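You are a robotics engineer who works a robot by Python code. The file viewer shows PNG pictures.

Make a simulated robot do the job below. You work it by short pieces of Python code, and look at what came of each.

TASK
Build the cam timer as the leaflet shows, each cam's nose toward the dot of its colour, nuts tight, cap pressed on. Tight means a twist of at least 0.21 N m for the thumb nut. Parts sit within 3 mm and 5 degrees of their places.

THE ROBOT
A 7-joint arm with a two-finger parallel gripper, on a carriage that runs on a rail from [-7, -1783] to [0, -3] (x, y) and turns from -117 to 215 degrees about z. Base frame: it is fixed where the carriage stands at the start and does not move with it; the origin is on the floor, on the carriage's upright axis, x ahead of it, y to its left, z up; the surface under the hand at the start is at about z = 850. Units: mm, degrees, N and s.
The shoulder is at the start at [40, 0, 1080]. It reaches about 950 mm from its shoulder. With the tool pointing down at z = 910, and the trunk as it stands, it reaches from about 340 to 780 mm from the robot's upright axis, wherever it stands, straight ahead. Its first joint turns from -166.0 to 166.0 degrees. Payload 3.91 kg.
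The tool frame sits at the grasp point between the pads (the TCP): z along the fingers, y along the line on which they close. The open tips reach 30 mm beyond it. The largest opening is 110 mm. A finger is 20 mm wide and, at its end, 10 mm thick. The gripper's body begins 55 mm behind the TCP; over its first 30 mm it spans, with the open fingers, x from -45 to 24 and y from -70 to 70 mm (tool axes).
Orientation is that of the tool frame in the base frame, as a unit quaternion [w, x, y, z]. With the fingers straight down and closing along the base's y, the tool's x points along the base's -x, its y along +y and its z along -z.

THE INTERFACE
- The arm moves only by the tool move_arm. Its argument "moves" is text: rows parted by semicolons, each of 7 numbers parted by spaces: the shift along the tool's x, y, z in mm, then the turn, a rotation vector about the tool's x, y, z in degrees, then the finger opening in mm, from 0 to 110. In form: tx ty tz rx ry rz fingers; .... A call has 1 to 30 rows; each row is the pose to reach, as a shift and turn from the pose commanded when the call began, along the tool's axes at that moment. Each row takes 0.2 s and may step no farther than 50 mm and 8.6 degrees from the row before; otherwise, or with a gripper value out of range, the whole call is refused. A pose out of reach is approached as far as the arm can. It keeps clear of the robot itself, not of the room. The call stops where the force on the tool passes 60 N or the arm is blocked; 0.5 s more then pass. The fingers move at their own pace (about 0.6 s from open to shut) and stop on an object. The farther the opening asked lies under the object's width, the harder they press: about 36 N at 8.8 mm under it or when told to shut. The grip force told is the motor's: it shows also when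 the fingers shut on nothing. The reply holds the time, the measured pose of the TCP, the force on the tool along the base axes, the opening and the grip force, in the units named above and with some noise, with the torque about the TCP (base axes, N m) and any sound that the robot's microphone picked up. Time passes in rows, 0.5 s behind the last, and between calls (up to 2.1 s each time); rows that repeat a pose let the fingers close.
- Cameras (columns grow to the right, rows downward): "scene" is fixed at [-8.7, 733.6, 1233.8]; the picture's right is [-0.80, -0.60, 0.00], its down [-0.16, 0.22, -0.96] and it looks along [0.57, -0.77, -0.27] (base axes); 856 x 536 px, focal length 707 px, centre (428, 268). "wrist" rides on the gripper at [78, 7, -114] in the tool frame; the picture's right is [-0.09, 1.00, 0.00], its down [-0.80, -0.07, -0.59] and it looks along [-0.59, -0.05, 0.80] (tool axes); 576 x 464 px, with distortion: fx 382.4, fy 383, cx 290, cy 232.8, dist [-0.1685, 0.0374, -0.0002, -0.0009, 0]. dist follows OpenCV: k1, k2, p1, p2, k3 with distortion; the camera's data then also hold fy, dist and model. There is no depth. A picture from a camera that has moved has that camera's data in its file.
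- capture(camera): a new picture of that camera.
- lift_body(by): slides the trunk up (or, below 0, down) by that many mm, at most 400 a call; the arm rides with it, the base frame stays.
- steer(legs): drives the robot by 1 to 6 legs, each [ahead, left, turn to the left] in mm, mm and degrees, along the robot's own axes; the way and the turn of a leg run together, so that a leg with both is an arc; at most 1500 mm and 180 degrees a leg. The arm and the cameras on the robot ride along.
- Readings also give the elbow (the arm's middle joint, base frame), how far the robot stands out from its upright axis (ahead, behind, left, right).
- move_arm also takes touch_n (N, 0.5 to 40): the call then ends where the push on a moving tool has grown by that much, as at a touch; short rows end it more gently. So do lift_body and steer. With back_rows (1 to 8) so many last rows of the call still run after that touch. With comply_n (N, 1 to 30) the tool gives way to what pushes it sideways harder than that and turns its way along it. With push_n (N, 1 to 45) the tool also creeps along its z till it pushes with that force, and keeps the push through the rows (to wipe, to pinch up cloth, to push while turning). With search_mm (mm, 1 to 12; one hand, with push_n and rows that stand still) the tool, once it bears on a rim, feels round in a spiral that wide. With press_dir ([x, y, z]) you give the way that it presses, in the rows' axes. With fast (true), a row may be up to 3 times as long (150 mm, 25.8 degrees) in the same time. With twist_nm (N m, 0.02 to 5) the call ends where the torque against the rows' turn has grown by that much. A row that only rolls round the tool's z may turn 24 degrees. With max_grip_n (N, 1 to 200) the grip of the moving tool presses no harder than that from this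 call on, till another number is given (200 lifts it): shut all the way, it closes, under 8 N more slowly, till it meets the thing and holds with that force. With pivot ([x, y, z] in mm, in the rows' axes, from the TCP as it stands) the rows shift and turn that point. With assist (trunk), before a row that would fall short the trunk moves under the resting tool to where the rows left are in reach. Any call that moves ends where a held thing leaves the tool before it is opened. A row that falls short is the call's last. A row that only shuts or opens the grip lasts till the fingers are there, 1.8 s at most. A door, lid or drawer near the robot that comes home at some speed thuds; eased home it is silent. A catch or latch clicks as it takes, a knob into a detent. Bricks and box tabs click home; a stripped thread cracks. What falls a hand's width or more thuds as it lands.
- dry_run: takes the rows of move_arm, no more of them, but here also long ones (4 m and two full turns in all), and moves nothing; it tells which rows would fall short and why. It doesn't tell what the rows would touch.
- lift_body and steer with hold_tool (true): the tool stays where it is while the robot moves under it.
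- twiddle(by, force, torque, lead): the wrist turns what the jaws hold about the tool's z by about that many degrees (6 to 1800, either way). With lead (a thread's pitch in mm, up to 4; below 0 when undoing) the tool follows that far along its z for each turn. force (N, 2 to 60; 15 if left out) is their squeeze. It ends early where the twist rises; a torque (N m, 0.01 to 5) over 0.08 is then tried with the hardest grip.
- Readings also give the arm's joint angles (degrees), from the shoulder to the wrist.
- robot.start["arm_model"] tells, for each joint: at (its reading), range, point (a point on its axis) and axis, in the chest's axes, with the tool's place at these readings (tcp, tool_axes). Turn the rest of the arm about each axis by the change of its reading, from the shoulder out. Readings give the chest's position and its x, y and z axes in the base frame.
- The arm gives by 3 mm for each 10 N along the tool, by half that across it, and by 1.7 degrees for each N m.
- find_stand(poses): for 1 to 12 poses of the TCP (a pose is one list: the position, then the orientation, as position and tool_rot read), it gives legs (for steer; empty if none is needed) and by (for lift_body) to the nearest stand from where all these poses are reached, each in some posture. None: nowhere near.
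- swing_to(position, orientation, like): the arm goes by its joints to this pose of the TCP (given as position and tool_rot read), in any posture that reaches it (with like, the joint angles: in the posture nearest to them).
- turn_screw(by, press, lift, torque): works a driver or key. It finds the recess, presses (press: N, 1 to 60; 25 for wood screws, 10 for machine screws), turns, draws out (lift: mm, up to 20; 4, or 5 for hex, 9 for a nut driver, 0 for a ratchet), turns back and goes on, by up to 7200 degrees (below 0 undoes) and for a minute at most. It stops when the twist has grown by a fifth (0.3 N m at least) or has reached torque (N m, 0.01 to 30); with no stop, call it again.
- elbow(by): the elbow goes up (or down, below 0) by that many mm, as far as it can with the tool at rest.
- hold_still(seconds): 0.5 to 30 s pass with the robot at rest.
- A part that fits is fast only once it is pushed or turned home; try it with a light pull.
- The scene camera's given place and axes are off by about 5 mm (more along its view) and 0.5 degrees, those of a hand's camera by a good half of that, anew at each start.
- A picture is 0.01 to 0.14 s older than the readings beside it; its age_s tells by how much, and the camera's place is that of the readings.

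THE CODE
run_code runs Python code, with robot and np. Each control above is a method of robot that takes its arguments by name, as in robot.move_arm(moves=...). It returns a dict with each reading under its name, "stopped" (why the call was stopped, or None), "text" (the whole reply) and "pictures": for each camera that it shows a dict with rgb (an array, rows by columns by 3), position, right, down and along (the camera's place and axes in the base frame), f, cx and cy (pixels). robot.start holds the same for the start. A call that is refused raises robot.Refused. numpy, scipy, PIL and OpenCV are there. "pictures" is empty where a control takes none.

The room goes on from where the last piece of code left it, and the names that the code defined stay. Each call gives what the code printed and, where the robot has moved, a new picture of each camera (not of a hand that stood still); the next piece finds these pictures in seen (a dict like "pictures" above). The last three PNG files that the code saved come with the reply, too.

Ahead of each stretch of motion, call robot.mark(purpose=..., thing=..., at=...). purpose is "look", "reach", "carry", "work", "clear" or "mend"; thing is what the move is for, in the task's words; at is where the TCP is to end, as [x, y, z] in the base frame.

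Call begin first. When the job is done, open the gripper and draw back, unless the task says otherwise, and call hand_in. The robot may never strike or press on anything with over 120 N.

Request:
begin()

```text
The code runs in /workdir/runs/start0.
time: 0.0
position: [495.6, -32.0, 1229.2]
tool_rot: [0.0, 0.0, 1.0, 0.001]
force: [0.7, -1.0, -0.2]
wrist_torque: [0.03, 0.02, -0.01]
finger_gap: 109.8
gripper_force: 0.0
joint angles: [4.6, 8.9, 0.7, 89.5, -0.1, 81.6, -4.0]
elbow: [134.8, -5.3, 1450.0]
trunk travel left (down, up): [-525.0, 65.0]
robot x, y, heading: [-0.8, 0.4, 0.0]
stands out: [541.0, 209.0, 244.0, 1994.0]
chest position: [-1.6, -0.3, 1078.8]
chest axes: [[1.0, 0.0, 0.0], [0.0, 1.0, 0.0], [0.0, 0.0, 1.0]]
at 0 s; pictures: scene, wrist
```

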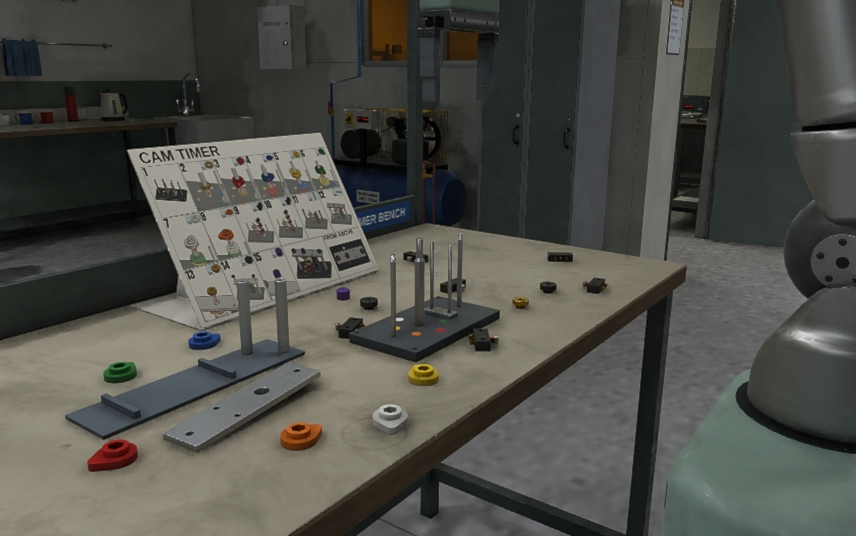

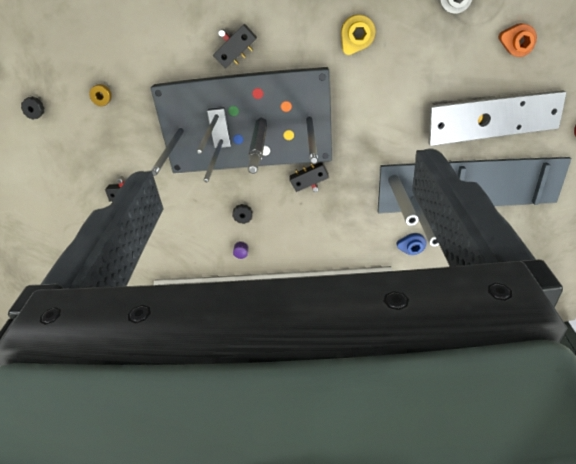

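```python
import numpy as np, cv2
from PIL import Image
print({k:v for k,v in robot.start.items() if k not in('pictures','text')})
for n,p in robot.start['pictures'].items():
    print(n,{k:v for k,v in p.items() if k!='rgb'})
def crop(rgb,box,s,name):
    im=Image.fromarray(rgb).crop(box); im=im.resize((int(im.width*s),int(im.height*s)),Image.LANCZOS); im.save(name); return im
sc=robot.start['pictures']['scene']
crop(sc['rgb'],(120,120,390,340),5,'a.png')
crop(sc['rgb'],(300,210,640,400),4,'b.png')
crop(robot.start['pictures']['wrist']['rgb'],(0,0,576,300),2.5,'c.png')
```

```text
{'stopped': None, 'time': 0.0, 'position': [495.6, -32.0, 1229.2], 'tool_rot': [0.0, 0.0, 1.0, 0.001], 'force': [0.7, -1.0, -0.2], 'wrist_torque': [0.03, 0.02, -0.01], 'finger_gap': 109.8, 'gripper_force': 0.0, 'joint angles': [4.6, 8.9, 0.7, 89.5, -0.1, 81.6, -4.0], 'elbow': [134.8, -5.3, 1450.0], 'trunk travel left (down, up)': [-525.0, 65.0], 'robot x, y, heading': [-0.8, 0.4, 0.0], 'stands out': [541.0, 209.0, 244.0, 1994.0], 'chest position': [-1.6, -0.3, 1078.8], 'chest axes': [[1.0, 0.0, 0.0], [0.0, 1.0, 0.0], [0.0, 0.0, 1.0]], 'arm_model': {'at': [4.62, 8.88, 0.65, 89.53, -0.11, 81.6, -3.96], 'range': [[-164.0, 164.0], [-84.0, 118.0], [-147.0, 147.0], [2.0, 147.0], [-164.0, 164.0], [-115.0, 115.0], [-172.0, 172.0]], 'point': [[40.0, 0.0, -160.0], [40.0, 0.0, 0.0], [57.5, -1.4, 112.6], [135.7, -7.3, 369.6], [254.9, -15.6, 390.2], [496.5, -32.3, 354.4], [496.5, -32.3, 284.4]], 'axis': [[0.0, 0.0, -1.0], [0.0805, 0.9968, 0.0], [0.1538, -0.0124, 0.988], [0.0693, 0.9976, 0.0018], [0.9869, -0.0683, -0.1462], [0.069, 0.9976, -0.0001], [-0.0002, -0.0001, -1.0]], 'slides': [False, False, False, False, False, False, False], 'tcp': [496.5, -32.3, 149.4], 'tool_axes': [[-1.0, -0.0001, 0.0002], [-0.0001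, 1.0, -0.0001], [-0.0002, -0.0001, -1.0]]}}
scene {'position': array([  -8.7,  733.6, 1233.8]), 'right': array([-0.803, -0.596,  0.   ]), 'down': array([-0.1607,  0.2165, -0.963 ]), 'along': array([ 0.5739, -0.7733, -0.2696]), 'f': 706.7, 'cx': 428.0, 'cy': 268.0, 'age_s': 0.027}
wrist {'position': array([ 419.8,  -24.9, 1344.2]), 'right': array([0.088 , 0.9961, 0.0011]), 'down': array([ 0.8013, -0.0714,  0.5941]), 'along': array([ 0.5919, -0.0513, -0.8044]), 'f': 382.4, 'cx': 290.0, 'cy': 232.8, 'fy': 383.0, 'dist': array([-0.1685,  0.0374, -0.0002, -0.0009,  0.    ]), 'model': 'radial', 'age_s': 0.043}
at 0 s; pictures: a.png, b.png, c.png
```

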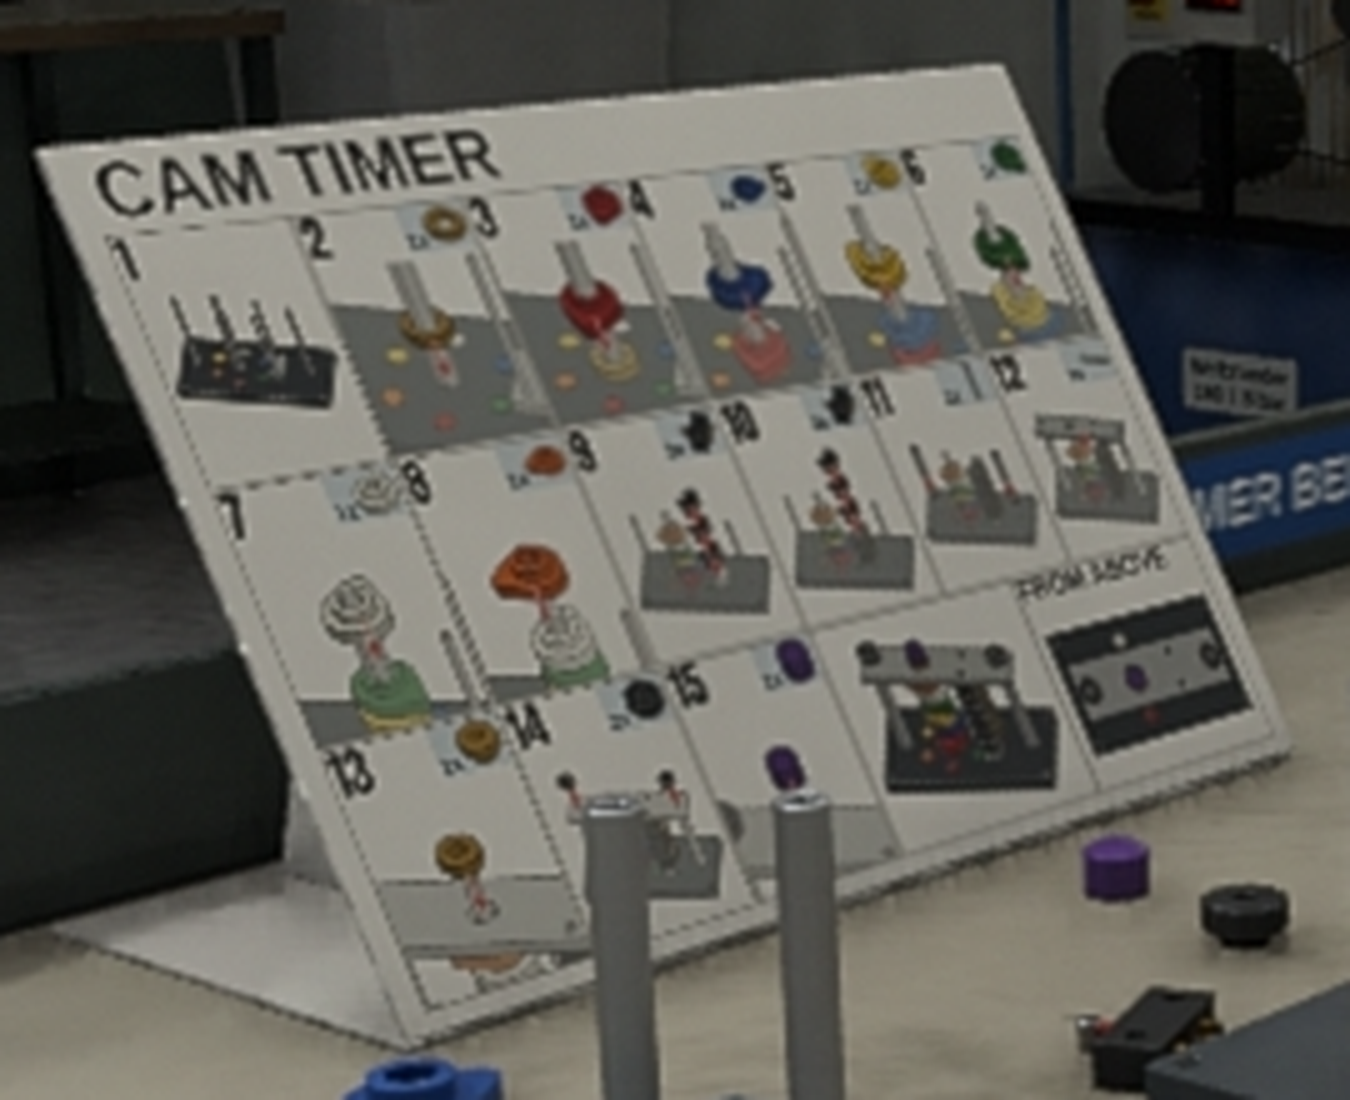

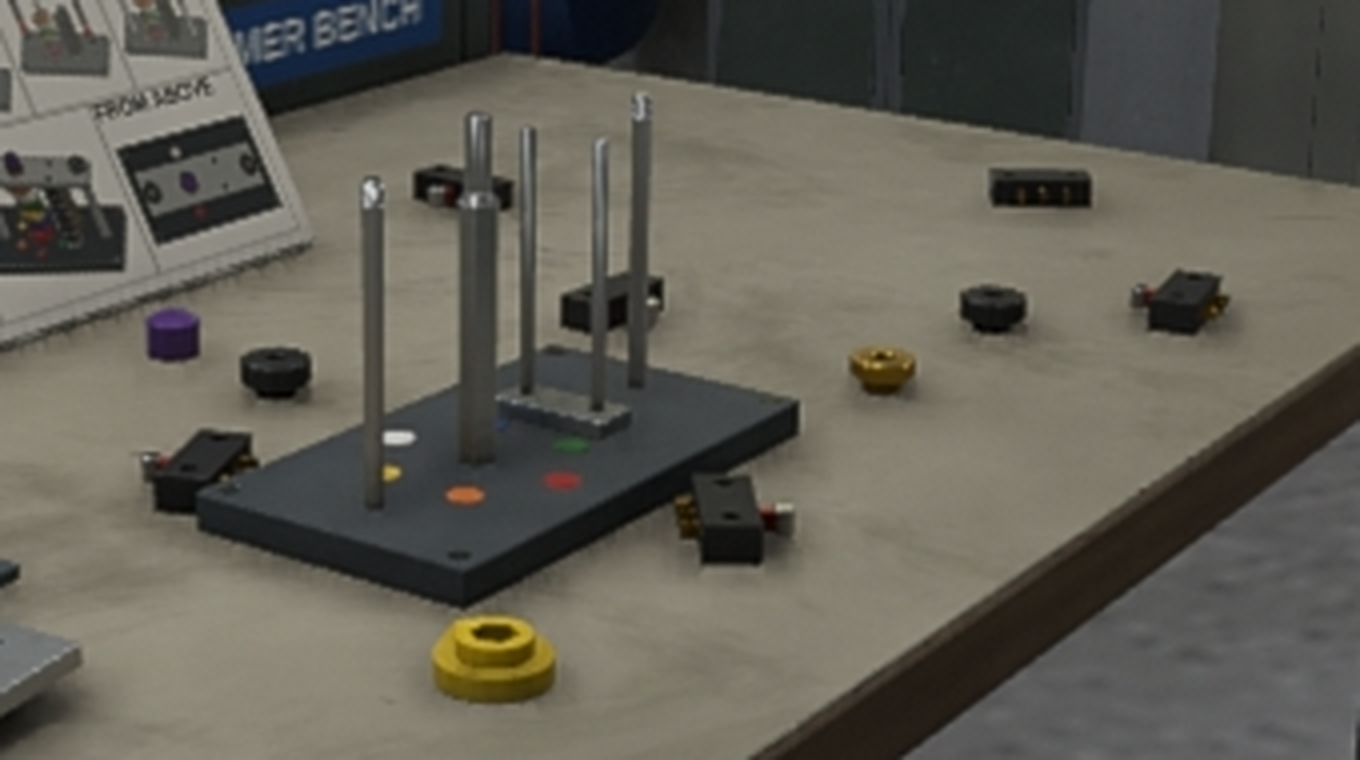

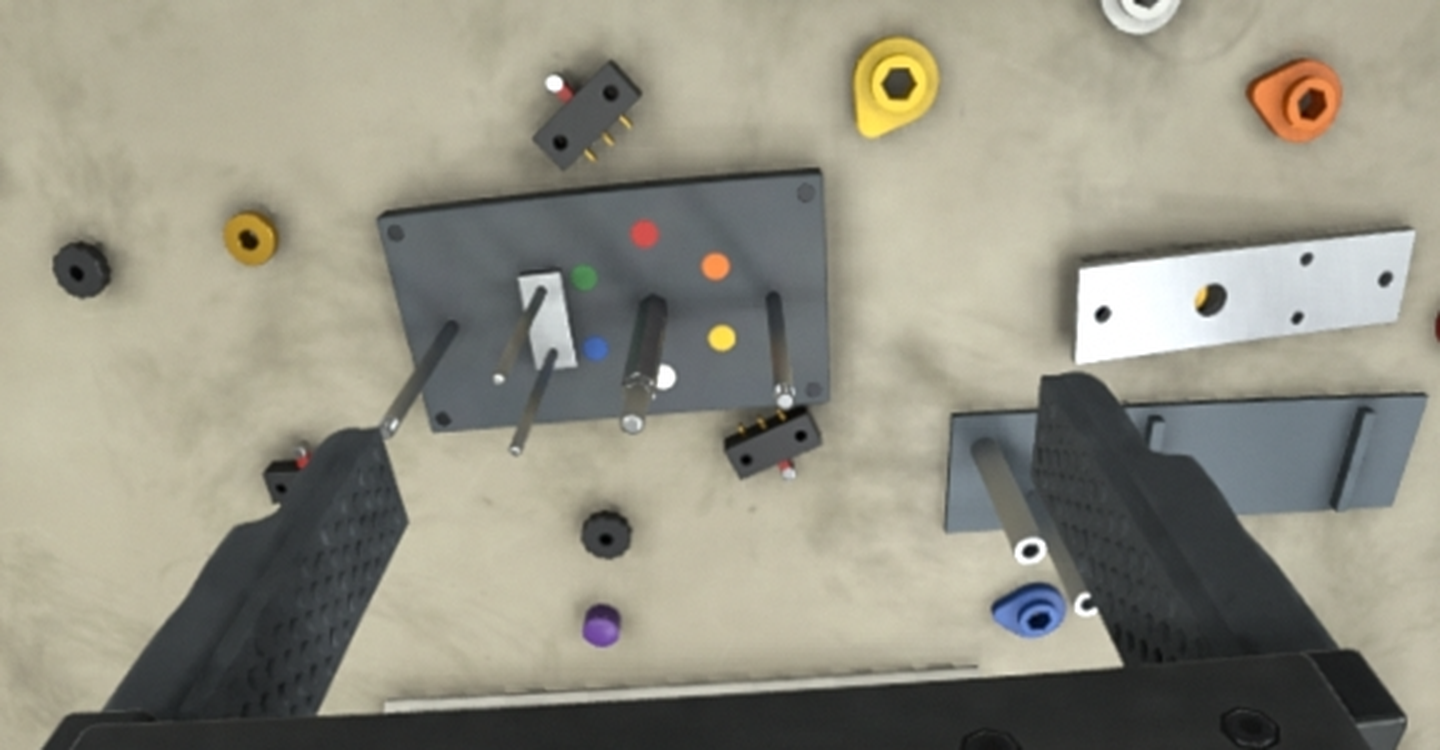

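```python
def cap(cam,n=1):
    ps=[robot.capture(camera=cam) for _ in range(n)]
    ps=[p['pictures'][cam] if 'pictures' in p else p for p in ps]
    p=dict(ps[-1]); p['rgb']=np.mean([q['rgb'].astype(float) for q in ps],0).round().astype(np.uint8)
    for k in('position','right','down','along'): p[k]=np.mean([q[k] for q in ps],0)
    return p
r=robot.capture(camera='scene'); print(r.keys()); print(r.get('text'))
S0=cap('scene',8); W0=cap('wrist',6)
def gain(rgb,g=1.6): return np.clip(rgb.astype(float)*g,0,255).astype(np.uint8)
src=np.float32([[127,149],[321,133],[378,271],[202,329]])
dst=np.float32([[0,0],[1500,0],[1500,1060],[0,1060]])
H=cv2.getPerspectiveTransform(src,dst)
Image.fromarray(cv2.warpPerspective(gain(S0['rgb']),H,(1500,1060),flags=cv2.INTER_CUBIC)).save('a.png')
crop(gain(S0['rgb']),(50,260,450,490),3.6,'b.png')
crop(gain(S0['rgb']),(320,210,640,380),4.5,'c.png')
```

```text
dict_keys(['stopped', 'text', 'taken', 'pictures'])
taken
at 0 s; pictures: a.png, b.png, c.png
```

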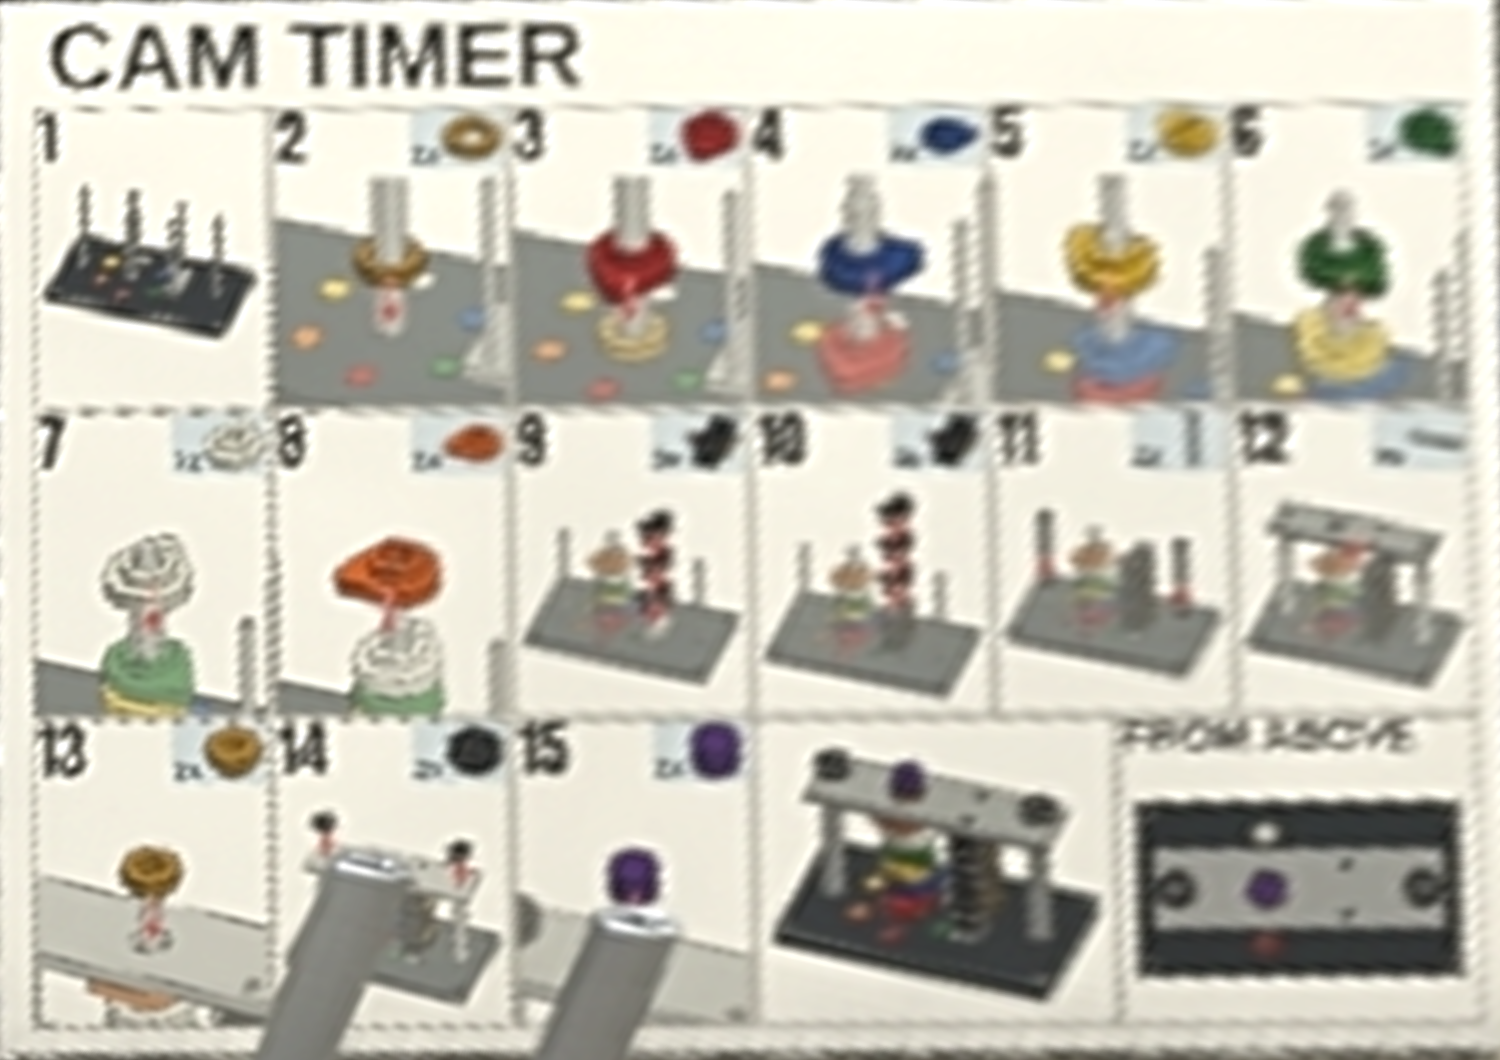

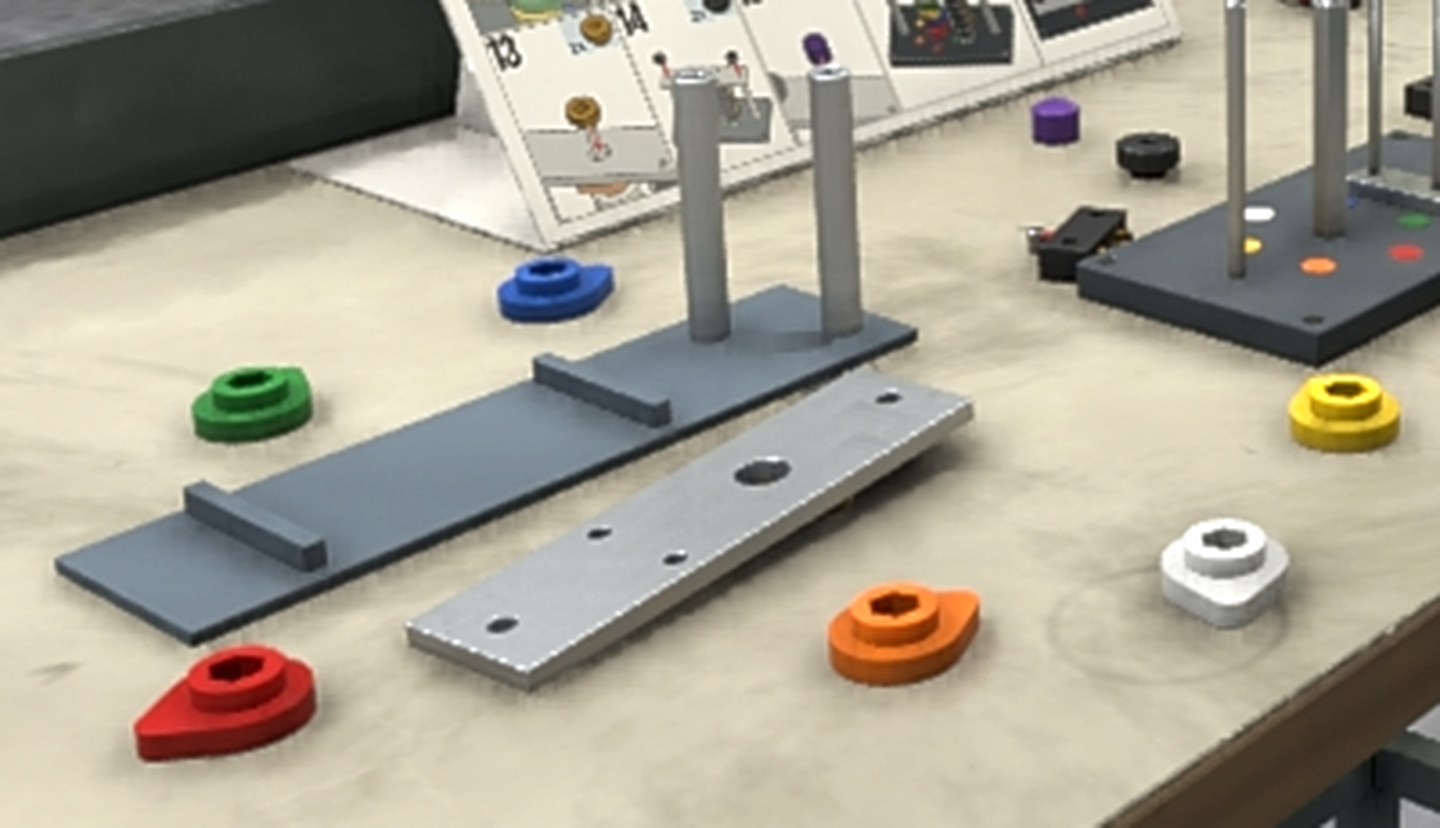

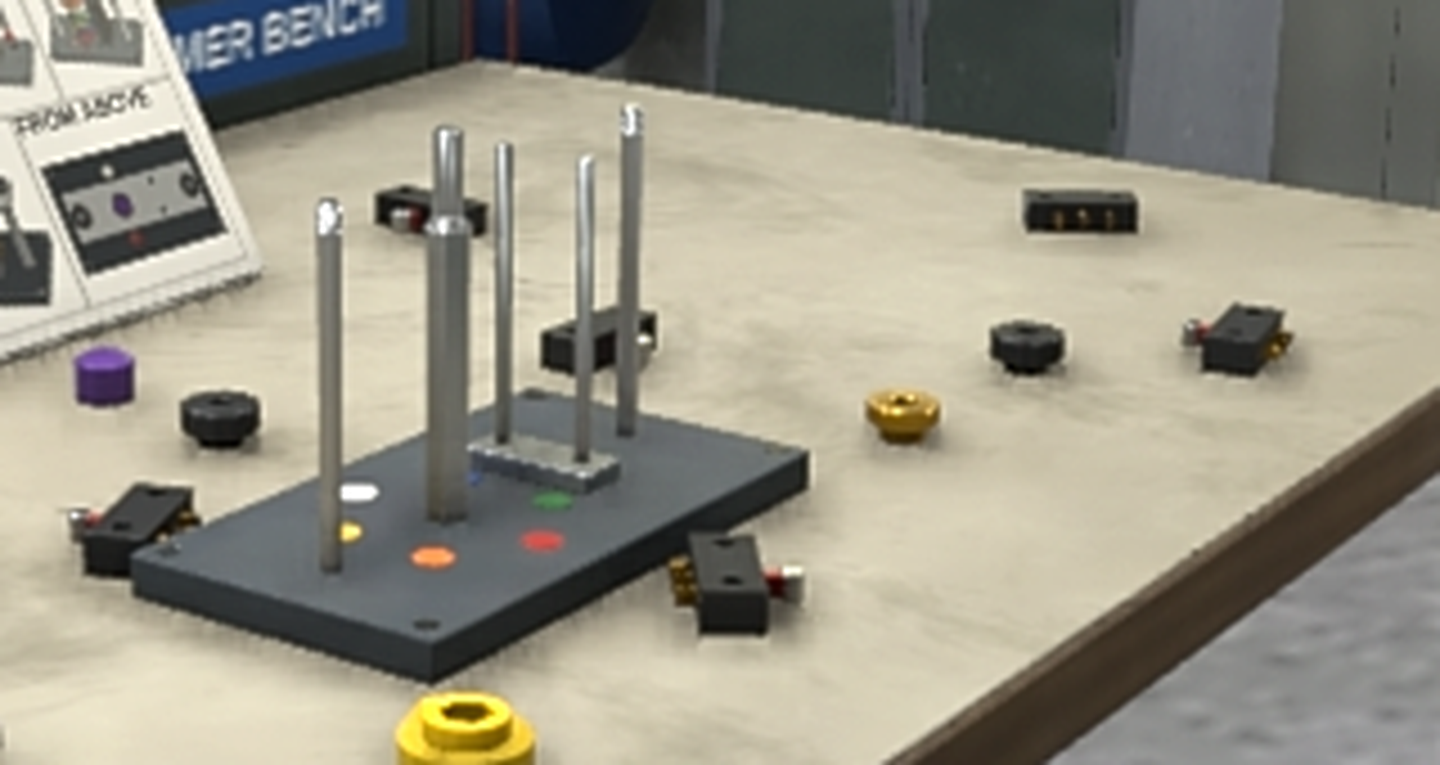

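```python
from scipy.spatial.transform import Rotation as Rot, Slerp
from scipy.optimize import least_squares
def camR(p): return np.array([p['right'],p['down'],p['along']],float)
def proj(p,X):
    X=np.atleast_2d(np.array(X,float)); c=(X-p['position'])@camR(p).T
    x=c[:,0]/c[:,2]; y=c[:,1]/c[:,2]
    if 'dist' in p:
        k1,k2,p1,p2,k3=p['dist']; r2=x*x+y*y; d=1+k1*r2+k2*r2**2+k3*r2**3
        x,y=x*d+2*p1*x*y+p2*(r2+2*x*x), y*d+p1*(r2+2*y*y)+2*p2*x*y
    return np.c_[p['f']*x+p['cx'],p.get('fy',p['f'])*y+p['cy']]
def ray(p,uv):
    uv=np.atleast_2d(np.array(uv,float))
    xd=(uv[:,0]-p['cx'])/p['f']; yd=(uv[:,1]-p['cy'])/p.get('fy',p['f']); x,y=xd.copy(),yd.copy()
    if 'dist' in p:
        k1,k2,p1,p2,k3=p['dist']
        for _ in range(30):
            r2=x*x+y*y; d=1+k1*r2+k2*r2**2+k3*r2**3
            x,y=(xd-2*p1*x*y-p2*(r2+2*x*x))/d,(yd-p1*(r2+2*y*y)-2*p2*x*y)/d
    v=np.c_[x,y,np.ones_like(x)]@camR(p); return v/np.linalg.norm(v,axis=1,keepdims=True)
def back(p,uv,z):
    v=ray(p,uv); t=(z-p['position'][2])/v[:,2]; o=p['position']+v*t[:,None]
    return o[0] if np.ndim(uv)==1 else o
def tri(*obs):
    A=np.zeros((3,3)); b=np.zeros(3)
    for p,uv in obs:
        v=ray(p,uv)[0]; M=np.eye(3)-np.outer(v,v); A+=M; b+=M@p['position']
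    X=np.linalg.solve(A,b); return X,[np.round(proj(p,X)[0]-uv,1) for p,uv in obs]
np.set_printoptions(precision=2,suppress=True,linewidth=160)
def sc_(x,y): return np.array([320+x/4.5-.5,210+y/4.5-.5])
def sb_(x,y): return np.array([50+x/3.6-.5,260+y/3.6-.5])
def w_(x,y): return np.array([x/2.5-.5,y/2.5-.5])
P0={'red':(sc_(542,541),w_(645,234)),'orange':(sc_(433,556),w_(715,266)),'green':(sc_(551,500),w_(584,277)),'white':(sc_(358,492),w_(664,377)),
'postL top':(sc_(329,202),w_(785,400)),'shaft top':(sc_(448,130),w_(632,424)),'rodfar top':(sc_(504,145),w_(515,450)),'rodnear top':(sc_(585,158),w_(499,379)),'postR top':(sc_(631,107),w_(389,430)),
'c1':(sc_(432,648),w_(822,174)),'c2':(sc_(808,453),w_(380,217)),'c3':(sc_(134,556),w_(830,402)),
'bush':(sc_(903,399),w_(249,240)),'nut1':(sc_(1027,329),w_(77,273)),'nut2':(sc_(221,399),w_(605,539)),'cap':(sc_(104,357),w_(601,630)),
'ycam':(sc_(465,711),w_(899,85)),'ocam':(sb_(895,603),w_(1312,103)),'bcam':(sb_(548,269),w_(1040,621)),
'pl h1':(sb_(888,398),w_(1103,314)),'pl big':(sb_(762,470),w_(1211,299)),'pl h2':(sb_(502,625),w_(1385,279)),'pl s1':(sb_(599,533),w_(1297,318)),'pl s2':(sb_(675,557),w_(1307,259)),
'sp1':(sb_(829,72),w_(1030,550)),'sp2':(sb_(694,75),w_(1086,604)),
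'sw h':(sc_(733,580),w_(611,93)),'sw h2':(sc_(725,541),w_(560,143)),
'rack c1':(sb_(917,331),w_(952,414)),'rack c2':(sb_(786,287),w_(947,532)),'rack c3':(sb_(192,636),w_(1426,395)),'rack c4':(sb_(56,562),w_(1393,505))}
for k,(a,b) in P0.items(): print(k,*tri((S0,a),(W0,b)))
crop(W0['rgb'],(130,10,370,200),6,'a.png')
crop(W0['rgb'],(340,0,576,270),5,'b.png')
```

```text
red [560.09 -73.89 860.61] [array([4.5, 0.9]), array([3.3, 4.4])]
orange [579.95 -40.27 860.73] [array([4.5, 1.1]), array([3.1, 4.3])]
green [ 579.92 -108.01  860.69] [array([4.8, 0.9]), array([3.6, 4.7])]
white [639.4  -74.33 860.07] [array([3.9, 1.2]), array([2.8, 3.8])]
postL top [600.05 -12.32 982.05] [array([3.9, 1.6]), array([3.3, 4.7])]
shaft top [600.39 -75.46 993.34] [array([4.3, 1.4]), array([3.8, 5.2])]
rodfar top [ 617.65 -131.29  975.16] [array([4.6, 1.3]), array([4.2, 5.3])]
rodnear top [ 582.91 -130.55  976.22] [array([4.7, 1. ]), array([4.5, 5.5])]
postR top [ 598.51 -181.76  982.61] [array([4.7, 0.9]), array([4.7, 5.4])]
c1 [537.58  16.44 858.1 ] [array([4.3, 1.1]), array([2.8, 4.1])]
c2 [ 536.46 -206.8   860.46] [array([5. , 0.2]), array([4.3, 4.8])]
c3 [662.34  15.75 858.65] [array([3.4, 1.5]), array([2.2, 3.2])]
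bush [ 538.1  -279.58  861.98] [array([ 5.1, -0.2]), array([4.9, 4.8])]
nut1 [ 539.43 -383.78  864.9 ] [array([ 5.1, -0.6]), array([5.6, 4.6])]
nut2 [ 743.99 -123.48  859.54] [array([4.1, 1.7]), array([2.9, 3.9])]
cap [ 817.23 -138.17  857.95] [array([4.1, 2.1]), array([2.8, 4.1])]
ycam [496.72  54.37 861.56] [array([4.4, 1. ]), array([2.7, 4.2])]
ocam [508.25 264.46 862.74] [array([3.8, 1.7]), array([1.9, 3. ])]
bcam [830.76 151.52 859.6 ] [array([2.4, 1.8]), array([1.4, 2.2])]
pl h1 [617.11 164.46 864.32] [array([3.4, 1.7]), array([2., 3.])]
pl big [611.92 226.59 861.69] [array([3.4, 1.9]), array([1.9, 2.9])]
pl h2 [604.26 335.11 855.08] [array([2.8, 1.8]), array([1.4, 2.1])]
pl s1 [625.7  283.08 857.62] [array([2.9, 1.8]), array([1.5, 2.3])]
pl s2 [590.86 280.65 858.98] [array([3.1, 1.7]), array([1.6, 2.4])]
sp1 [704.28 107.35 954.82] [array([2.8, 2. ]), array([2. , 3.1])]
sp2 [741.63 141.57 955.08] [array([2.6, 2.1]), array([1.8, 2.9])]
sw h [490.08 -81.06 861.69] [array([4.7, 0.4]), array([3.5, 4.7])]
sw h2 [ 510.66 -108.88  861.89] [array([4.7, 0.4]), array([3.6, 4.6])]
rack c1 [681.45  88.03 848.01] [array([4., 2.]), array([2.4, 3.6])]
rack c2 [761.76  87.27 848.18] [array([2.4, 1.5]), array([1.5, 2.2])]
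rack c3 [681.36 389.93 850.19] [array([2.6, 1.9]), array([1.3, 1.8])]
rack c4 [760.84 391.   850.93] [array([1.9, 1.5]), array([0.9, 1.4])]
at 0 s; pictures: a.png, b.png
```

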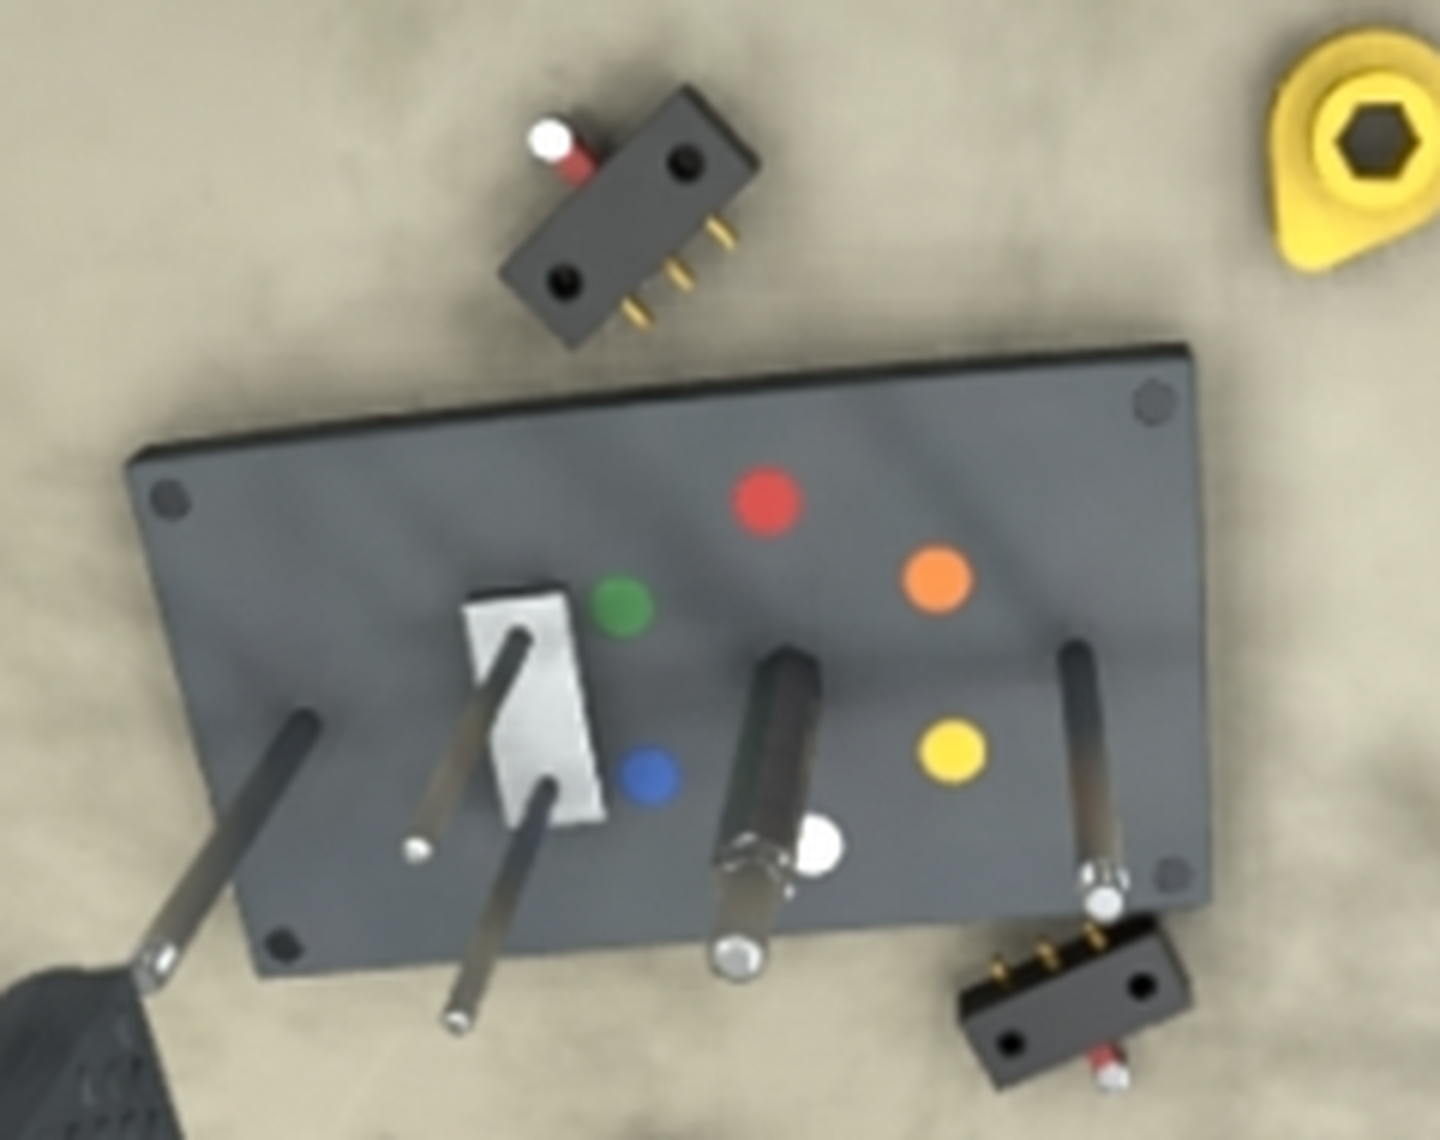

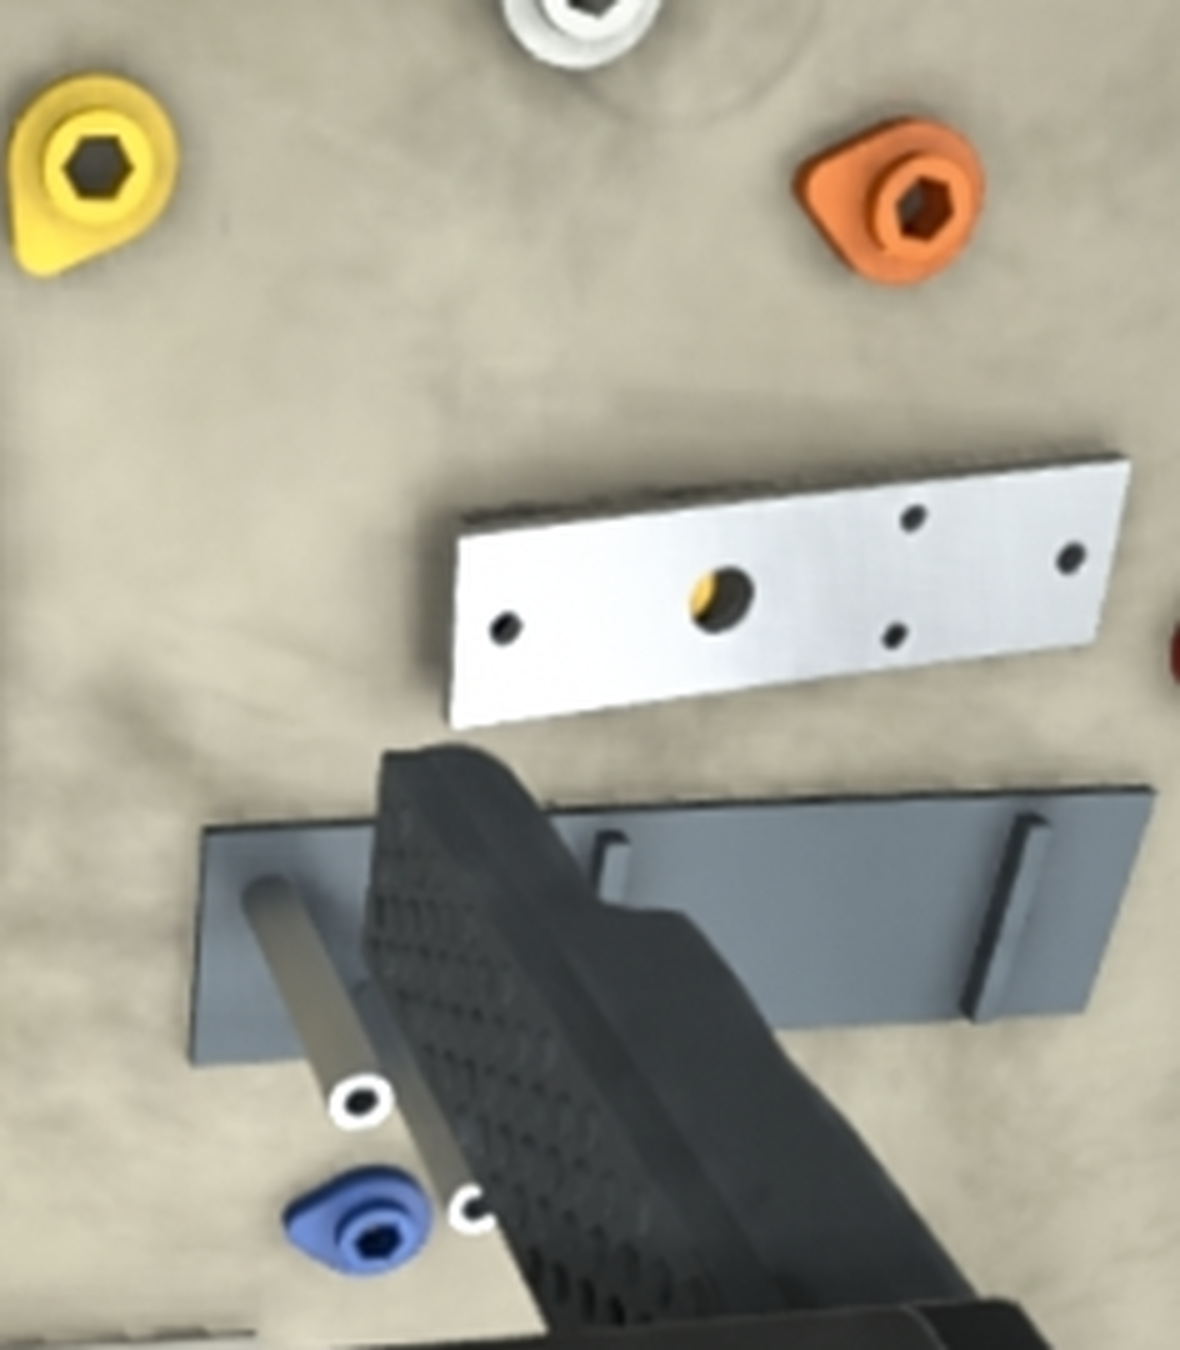

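```python
for i in range(5):
    r=robot.capture(camera='wrist'); p=r['pictures']['wrist']; print(p['position'],np.round(p['along'],4).tolist(),p['age_s'])
print(W0['position'])
print([m for m in dir(robot) if not m.startswith('_')])
def q2R(q): return Rot.from_quat([q[1],q[2],q[3],q[0]]).as_matrix()
def R2q(R):
    x,y,z,w=Rot.from_matrix(R).as_quat(); return [w,x,y,z]
RD=np.diag([-1.,1,-1])
def Ryaw(a,tilt=0): return Rot.from_euler('z',a,degrees=True).as_matrix()@RD@Rot.from_euler('y',tilt,degrees=True).as_matrix()
def pose(p,a): return [float(v) for v in p]+[float(v) for v in R2q(Ryaw(a))]
for nm,p,a in [('plate',(610,250,882),90),('rack',(721,270,895),90),('blue',(831,151,890),0),('green',(830,290,890),0),('cap',(817,-138,882),0),('red',(630,400,890),0),('sw',(500,-600,882),0),('sw2',(850,-450,882),0),('top',(600,-75,1060),0)]:
    print(nm,robot.find_stand(poses=[pose(p,a)]))
for nm,uv in dict(green=sb_(249,380),red=sb_(237,664),white=sb_(1223,539),swA=sc_(1243,320),swB=sc_(1080,193),swC=sc_(431,194),swD=sc_(600,320),swE=sc_(138,503)).items(): print(nm,back(S0,uv,862))
for uv in [(202,329),(378,271),(105,311)]: print(back(S0,uv,848))
```

```text
[ 419.8  -24.9 1344.2] [0.5919, -0.0513, -0.8044] 0.043
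[ 419.8  -24.9 1344.2] [0.5919, -0.0513, -0.8044] 0.043
[ 419.8  -24.9 1344.2] [0.5919, -0.0513, -0.8044] 0.043
[ 419.8  -24.9 1344.2] [0.5919, -0.0513, -0.8044] 0.043
[ 419.8  -24.9 1344.2] [0.5919, -0.0513, -0.8044] 0.043
[ 419.8  -24.9 1344.2]
['Refused', 'start']
plate {'stopped': None, 'text': 'legs: []\nby: 0.0', 'legs': [], 'by': 0.0, 'pictures': {}}
rack {'stopped': None, 'text': 'legs: None\nby: None', 'legs': None, 'by': None, 'pictures': {}}
blue {'stopped': None, 'text': 'legs: None\nby: None', 'legs': None, 'by': None, 'pictures': {}}
green {'stopped': None, 'text': 'legs: None\nby: None', 'legs': None, 'by': None, 'pictures': {}}
cap {'stopped': None, 'text': 'legs: None\nby: None', 'legs': None, 'by': None, 'pictures': {}}
red {'stopped': None, 'text': 'legs: [[0.0, 0.0, 30.0]]\nby: 0.0', 'legs': [[0.0, 0.0, 30.0]], 'by': 0.0, 'pictures': {}}
sw {'stopped': None, 'text': 'legs: [[-0.9, -229.0, 0.0]]\nby: 0.0', 'legs': [[-0.9, -229.0, 0.0]], 'by': 0.0, 'pictures': {}}
sw2 {'stopped': None, 'text': 'legs: None\nby: None', 'legs': None, 'by': None, 'pictures': {}}
top {'stopped': None, 'text': 'legs: []\nby: 0.0', 'legs': [], 'by': 0.0, 'pictures': {}}
green [827.06 287.01 862.  ]
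red [640.34 400.96 862.  ]
white [462.73 172.46 862.  ]
swA [ 484.54 -447.31  862.  ]
swB [ 632.16 -597.4   862.  ]
swC [ 876.36 -413.79  862.  ]
swD [ 695.03 -291.08  862.  ]
swE [697.77 -17.54 862.  ]
[884.72 116.7  848.  ]
[ 879.41 -295.73  848.  ]
[1085.87  160.27  848.  ]
at 0 s; pictures: scene, wrist
```

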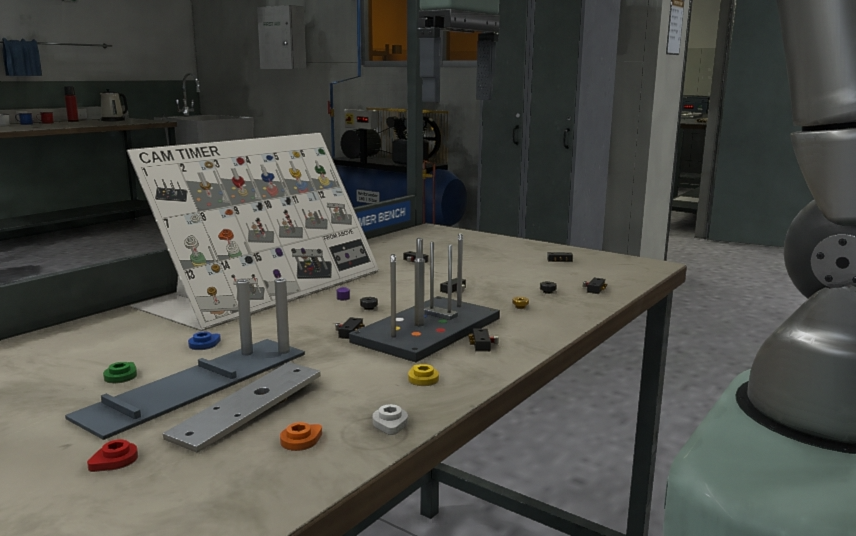

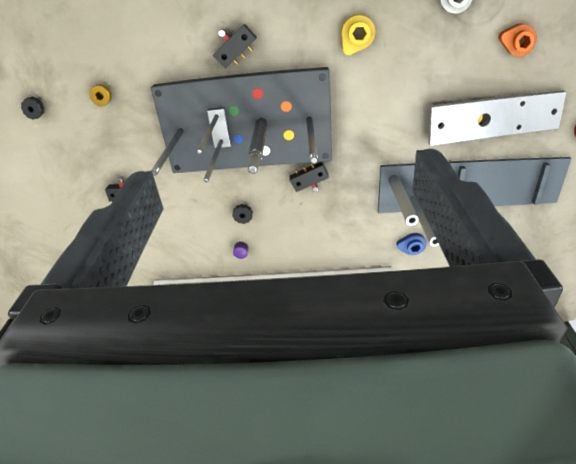

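```python
AM=robot.start['arm_model']
AX=np.array(AM['axis']); AX/=np.linalg.norm(AX,axis=1,keepdims=True); PT=np.array(AM['point']); Q0=np.array(AM['at']); RG=np.array(AM['range'])
TA=np.array(AM['tool_axes']).T
def fk(q,chest=(-1.6,-0.3,1078.8),head=0,pts=False):
    R=np.eye(3); t=np.zeros(3); P=[]
    for i in range(7):
        P.append(R@PT[i]+t)
        Ri=Rot.from_rotvec(AX[i]*np.radians(q[i]-Q0[i])).as_matrix()
        t=t+R@(PT[i]-Ri@PT[i]); R=R@Ri
    C=Rot.from_euler('z',head,degrees=True).as_matrix()
    p=C@(R@np.array(AM['tcp'])+t)+chest
    if pts: return p,C@R@TA,np.array(P)@C.T+chest
    return p,C@R@TA
def ik(p,R,q0=None,chest=(-1.6,-0.3,1078.8),head=0):
    q0=np.array(Q0 if q0 is None else q0,float)
    def f(q):
        a,b=fk(q,chest,head); return np.r_[a-p,np.degrees(Rot.from_matrix(b@R.T).as_rotvec())*4,(q-q0)*0.002,q[2]*0.004]
    s=least_squares(f,np.clip(q0,RG[:,0]+1e-3,RG[:,1]-1e-3),bounds=(RG[:,0],RG[:,1])); return s.x,np.linalg.norm(s.fun[:6])
for q4 in (2,8,12,16,20,25,30,40):
    q=Q0.copy(); q[3]=q4; P=fk(q,pts=True)[2]; print(q4,np.linalg.norm(P[5]-P[1]))
CP=np.array(robot.start['position'],float); CR=q2R(robot.start['tool_rot'])
def rowstr(p,R,g,P0=None,R0=None):
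    P0=CP if P0 is None else P0; R0=CR if R0 is None else R0
    t=R0.T@(np.array(p,float)-P0); rv=np.degrees(Rot.from_matrix(R0.T@R).as_rotvec())
    return ' '.join('%.3f'%v for v in (*t,*rv,g))
def dry(*ps): return robot.dry_run(moves='; '.join(rowstr(p,R,50) for p,R in ps))['text']
print(dry(((721,270,895),Ryaw(90))))
print(dry(((712,262,895),Ryaw(90))))
print(dry(((712,262,895),Ryaw(-90))))
for tl in (14,17,20,23,26):
    R=Ryaw(10,-tl); print(tl,R[:,2],dry((np.array((831,151,862))-R[:,2]*25,R)))
```

```text
2 741.192329404551
8 743.4596111705484
12 743.8400020130551
16 743.3147855468656
20 741.8846030412383
25 738.8270317229848
30 734.3640932030684
40 721.2588378416539
every row is in reach
every row is in reach
every row is in reach
14 [ 0.24  0.04 -0.97] would fall short: row 1 (row 1: the arm is stretched; short by 8.0 mm and 0.0 degrees; no clear posture reaches the last pose from here; it does with the tool turned by [24.0, -17.0, 5.0] degrees about the base axes; with assist the robot looks for a place from which the rows are in reach)
17 [ 0.29  0.05 -0.96] every row is in reach
20 [ 0.34  0.06 -0.94] every row is in reach
23 [ 0.38  0.07 -0.92] every row is in reach
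26 [ 0.43  0.08 -0.9 ] every row is in reach
at 0 s; pictures: scene, wrist
```

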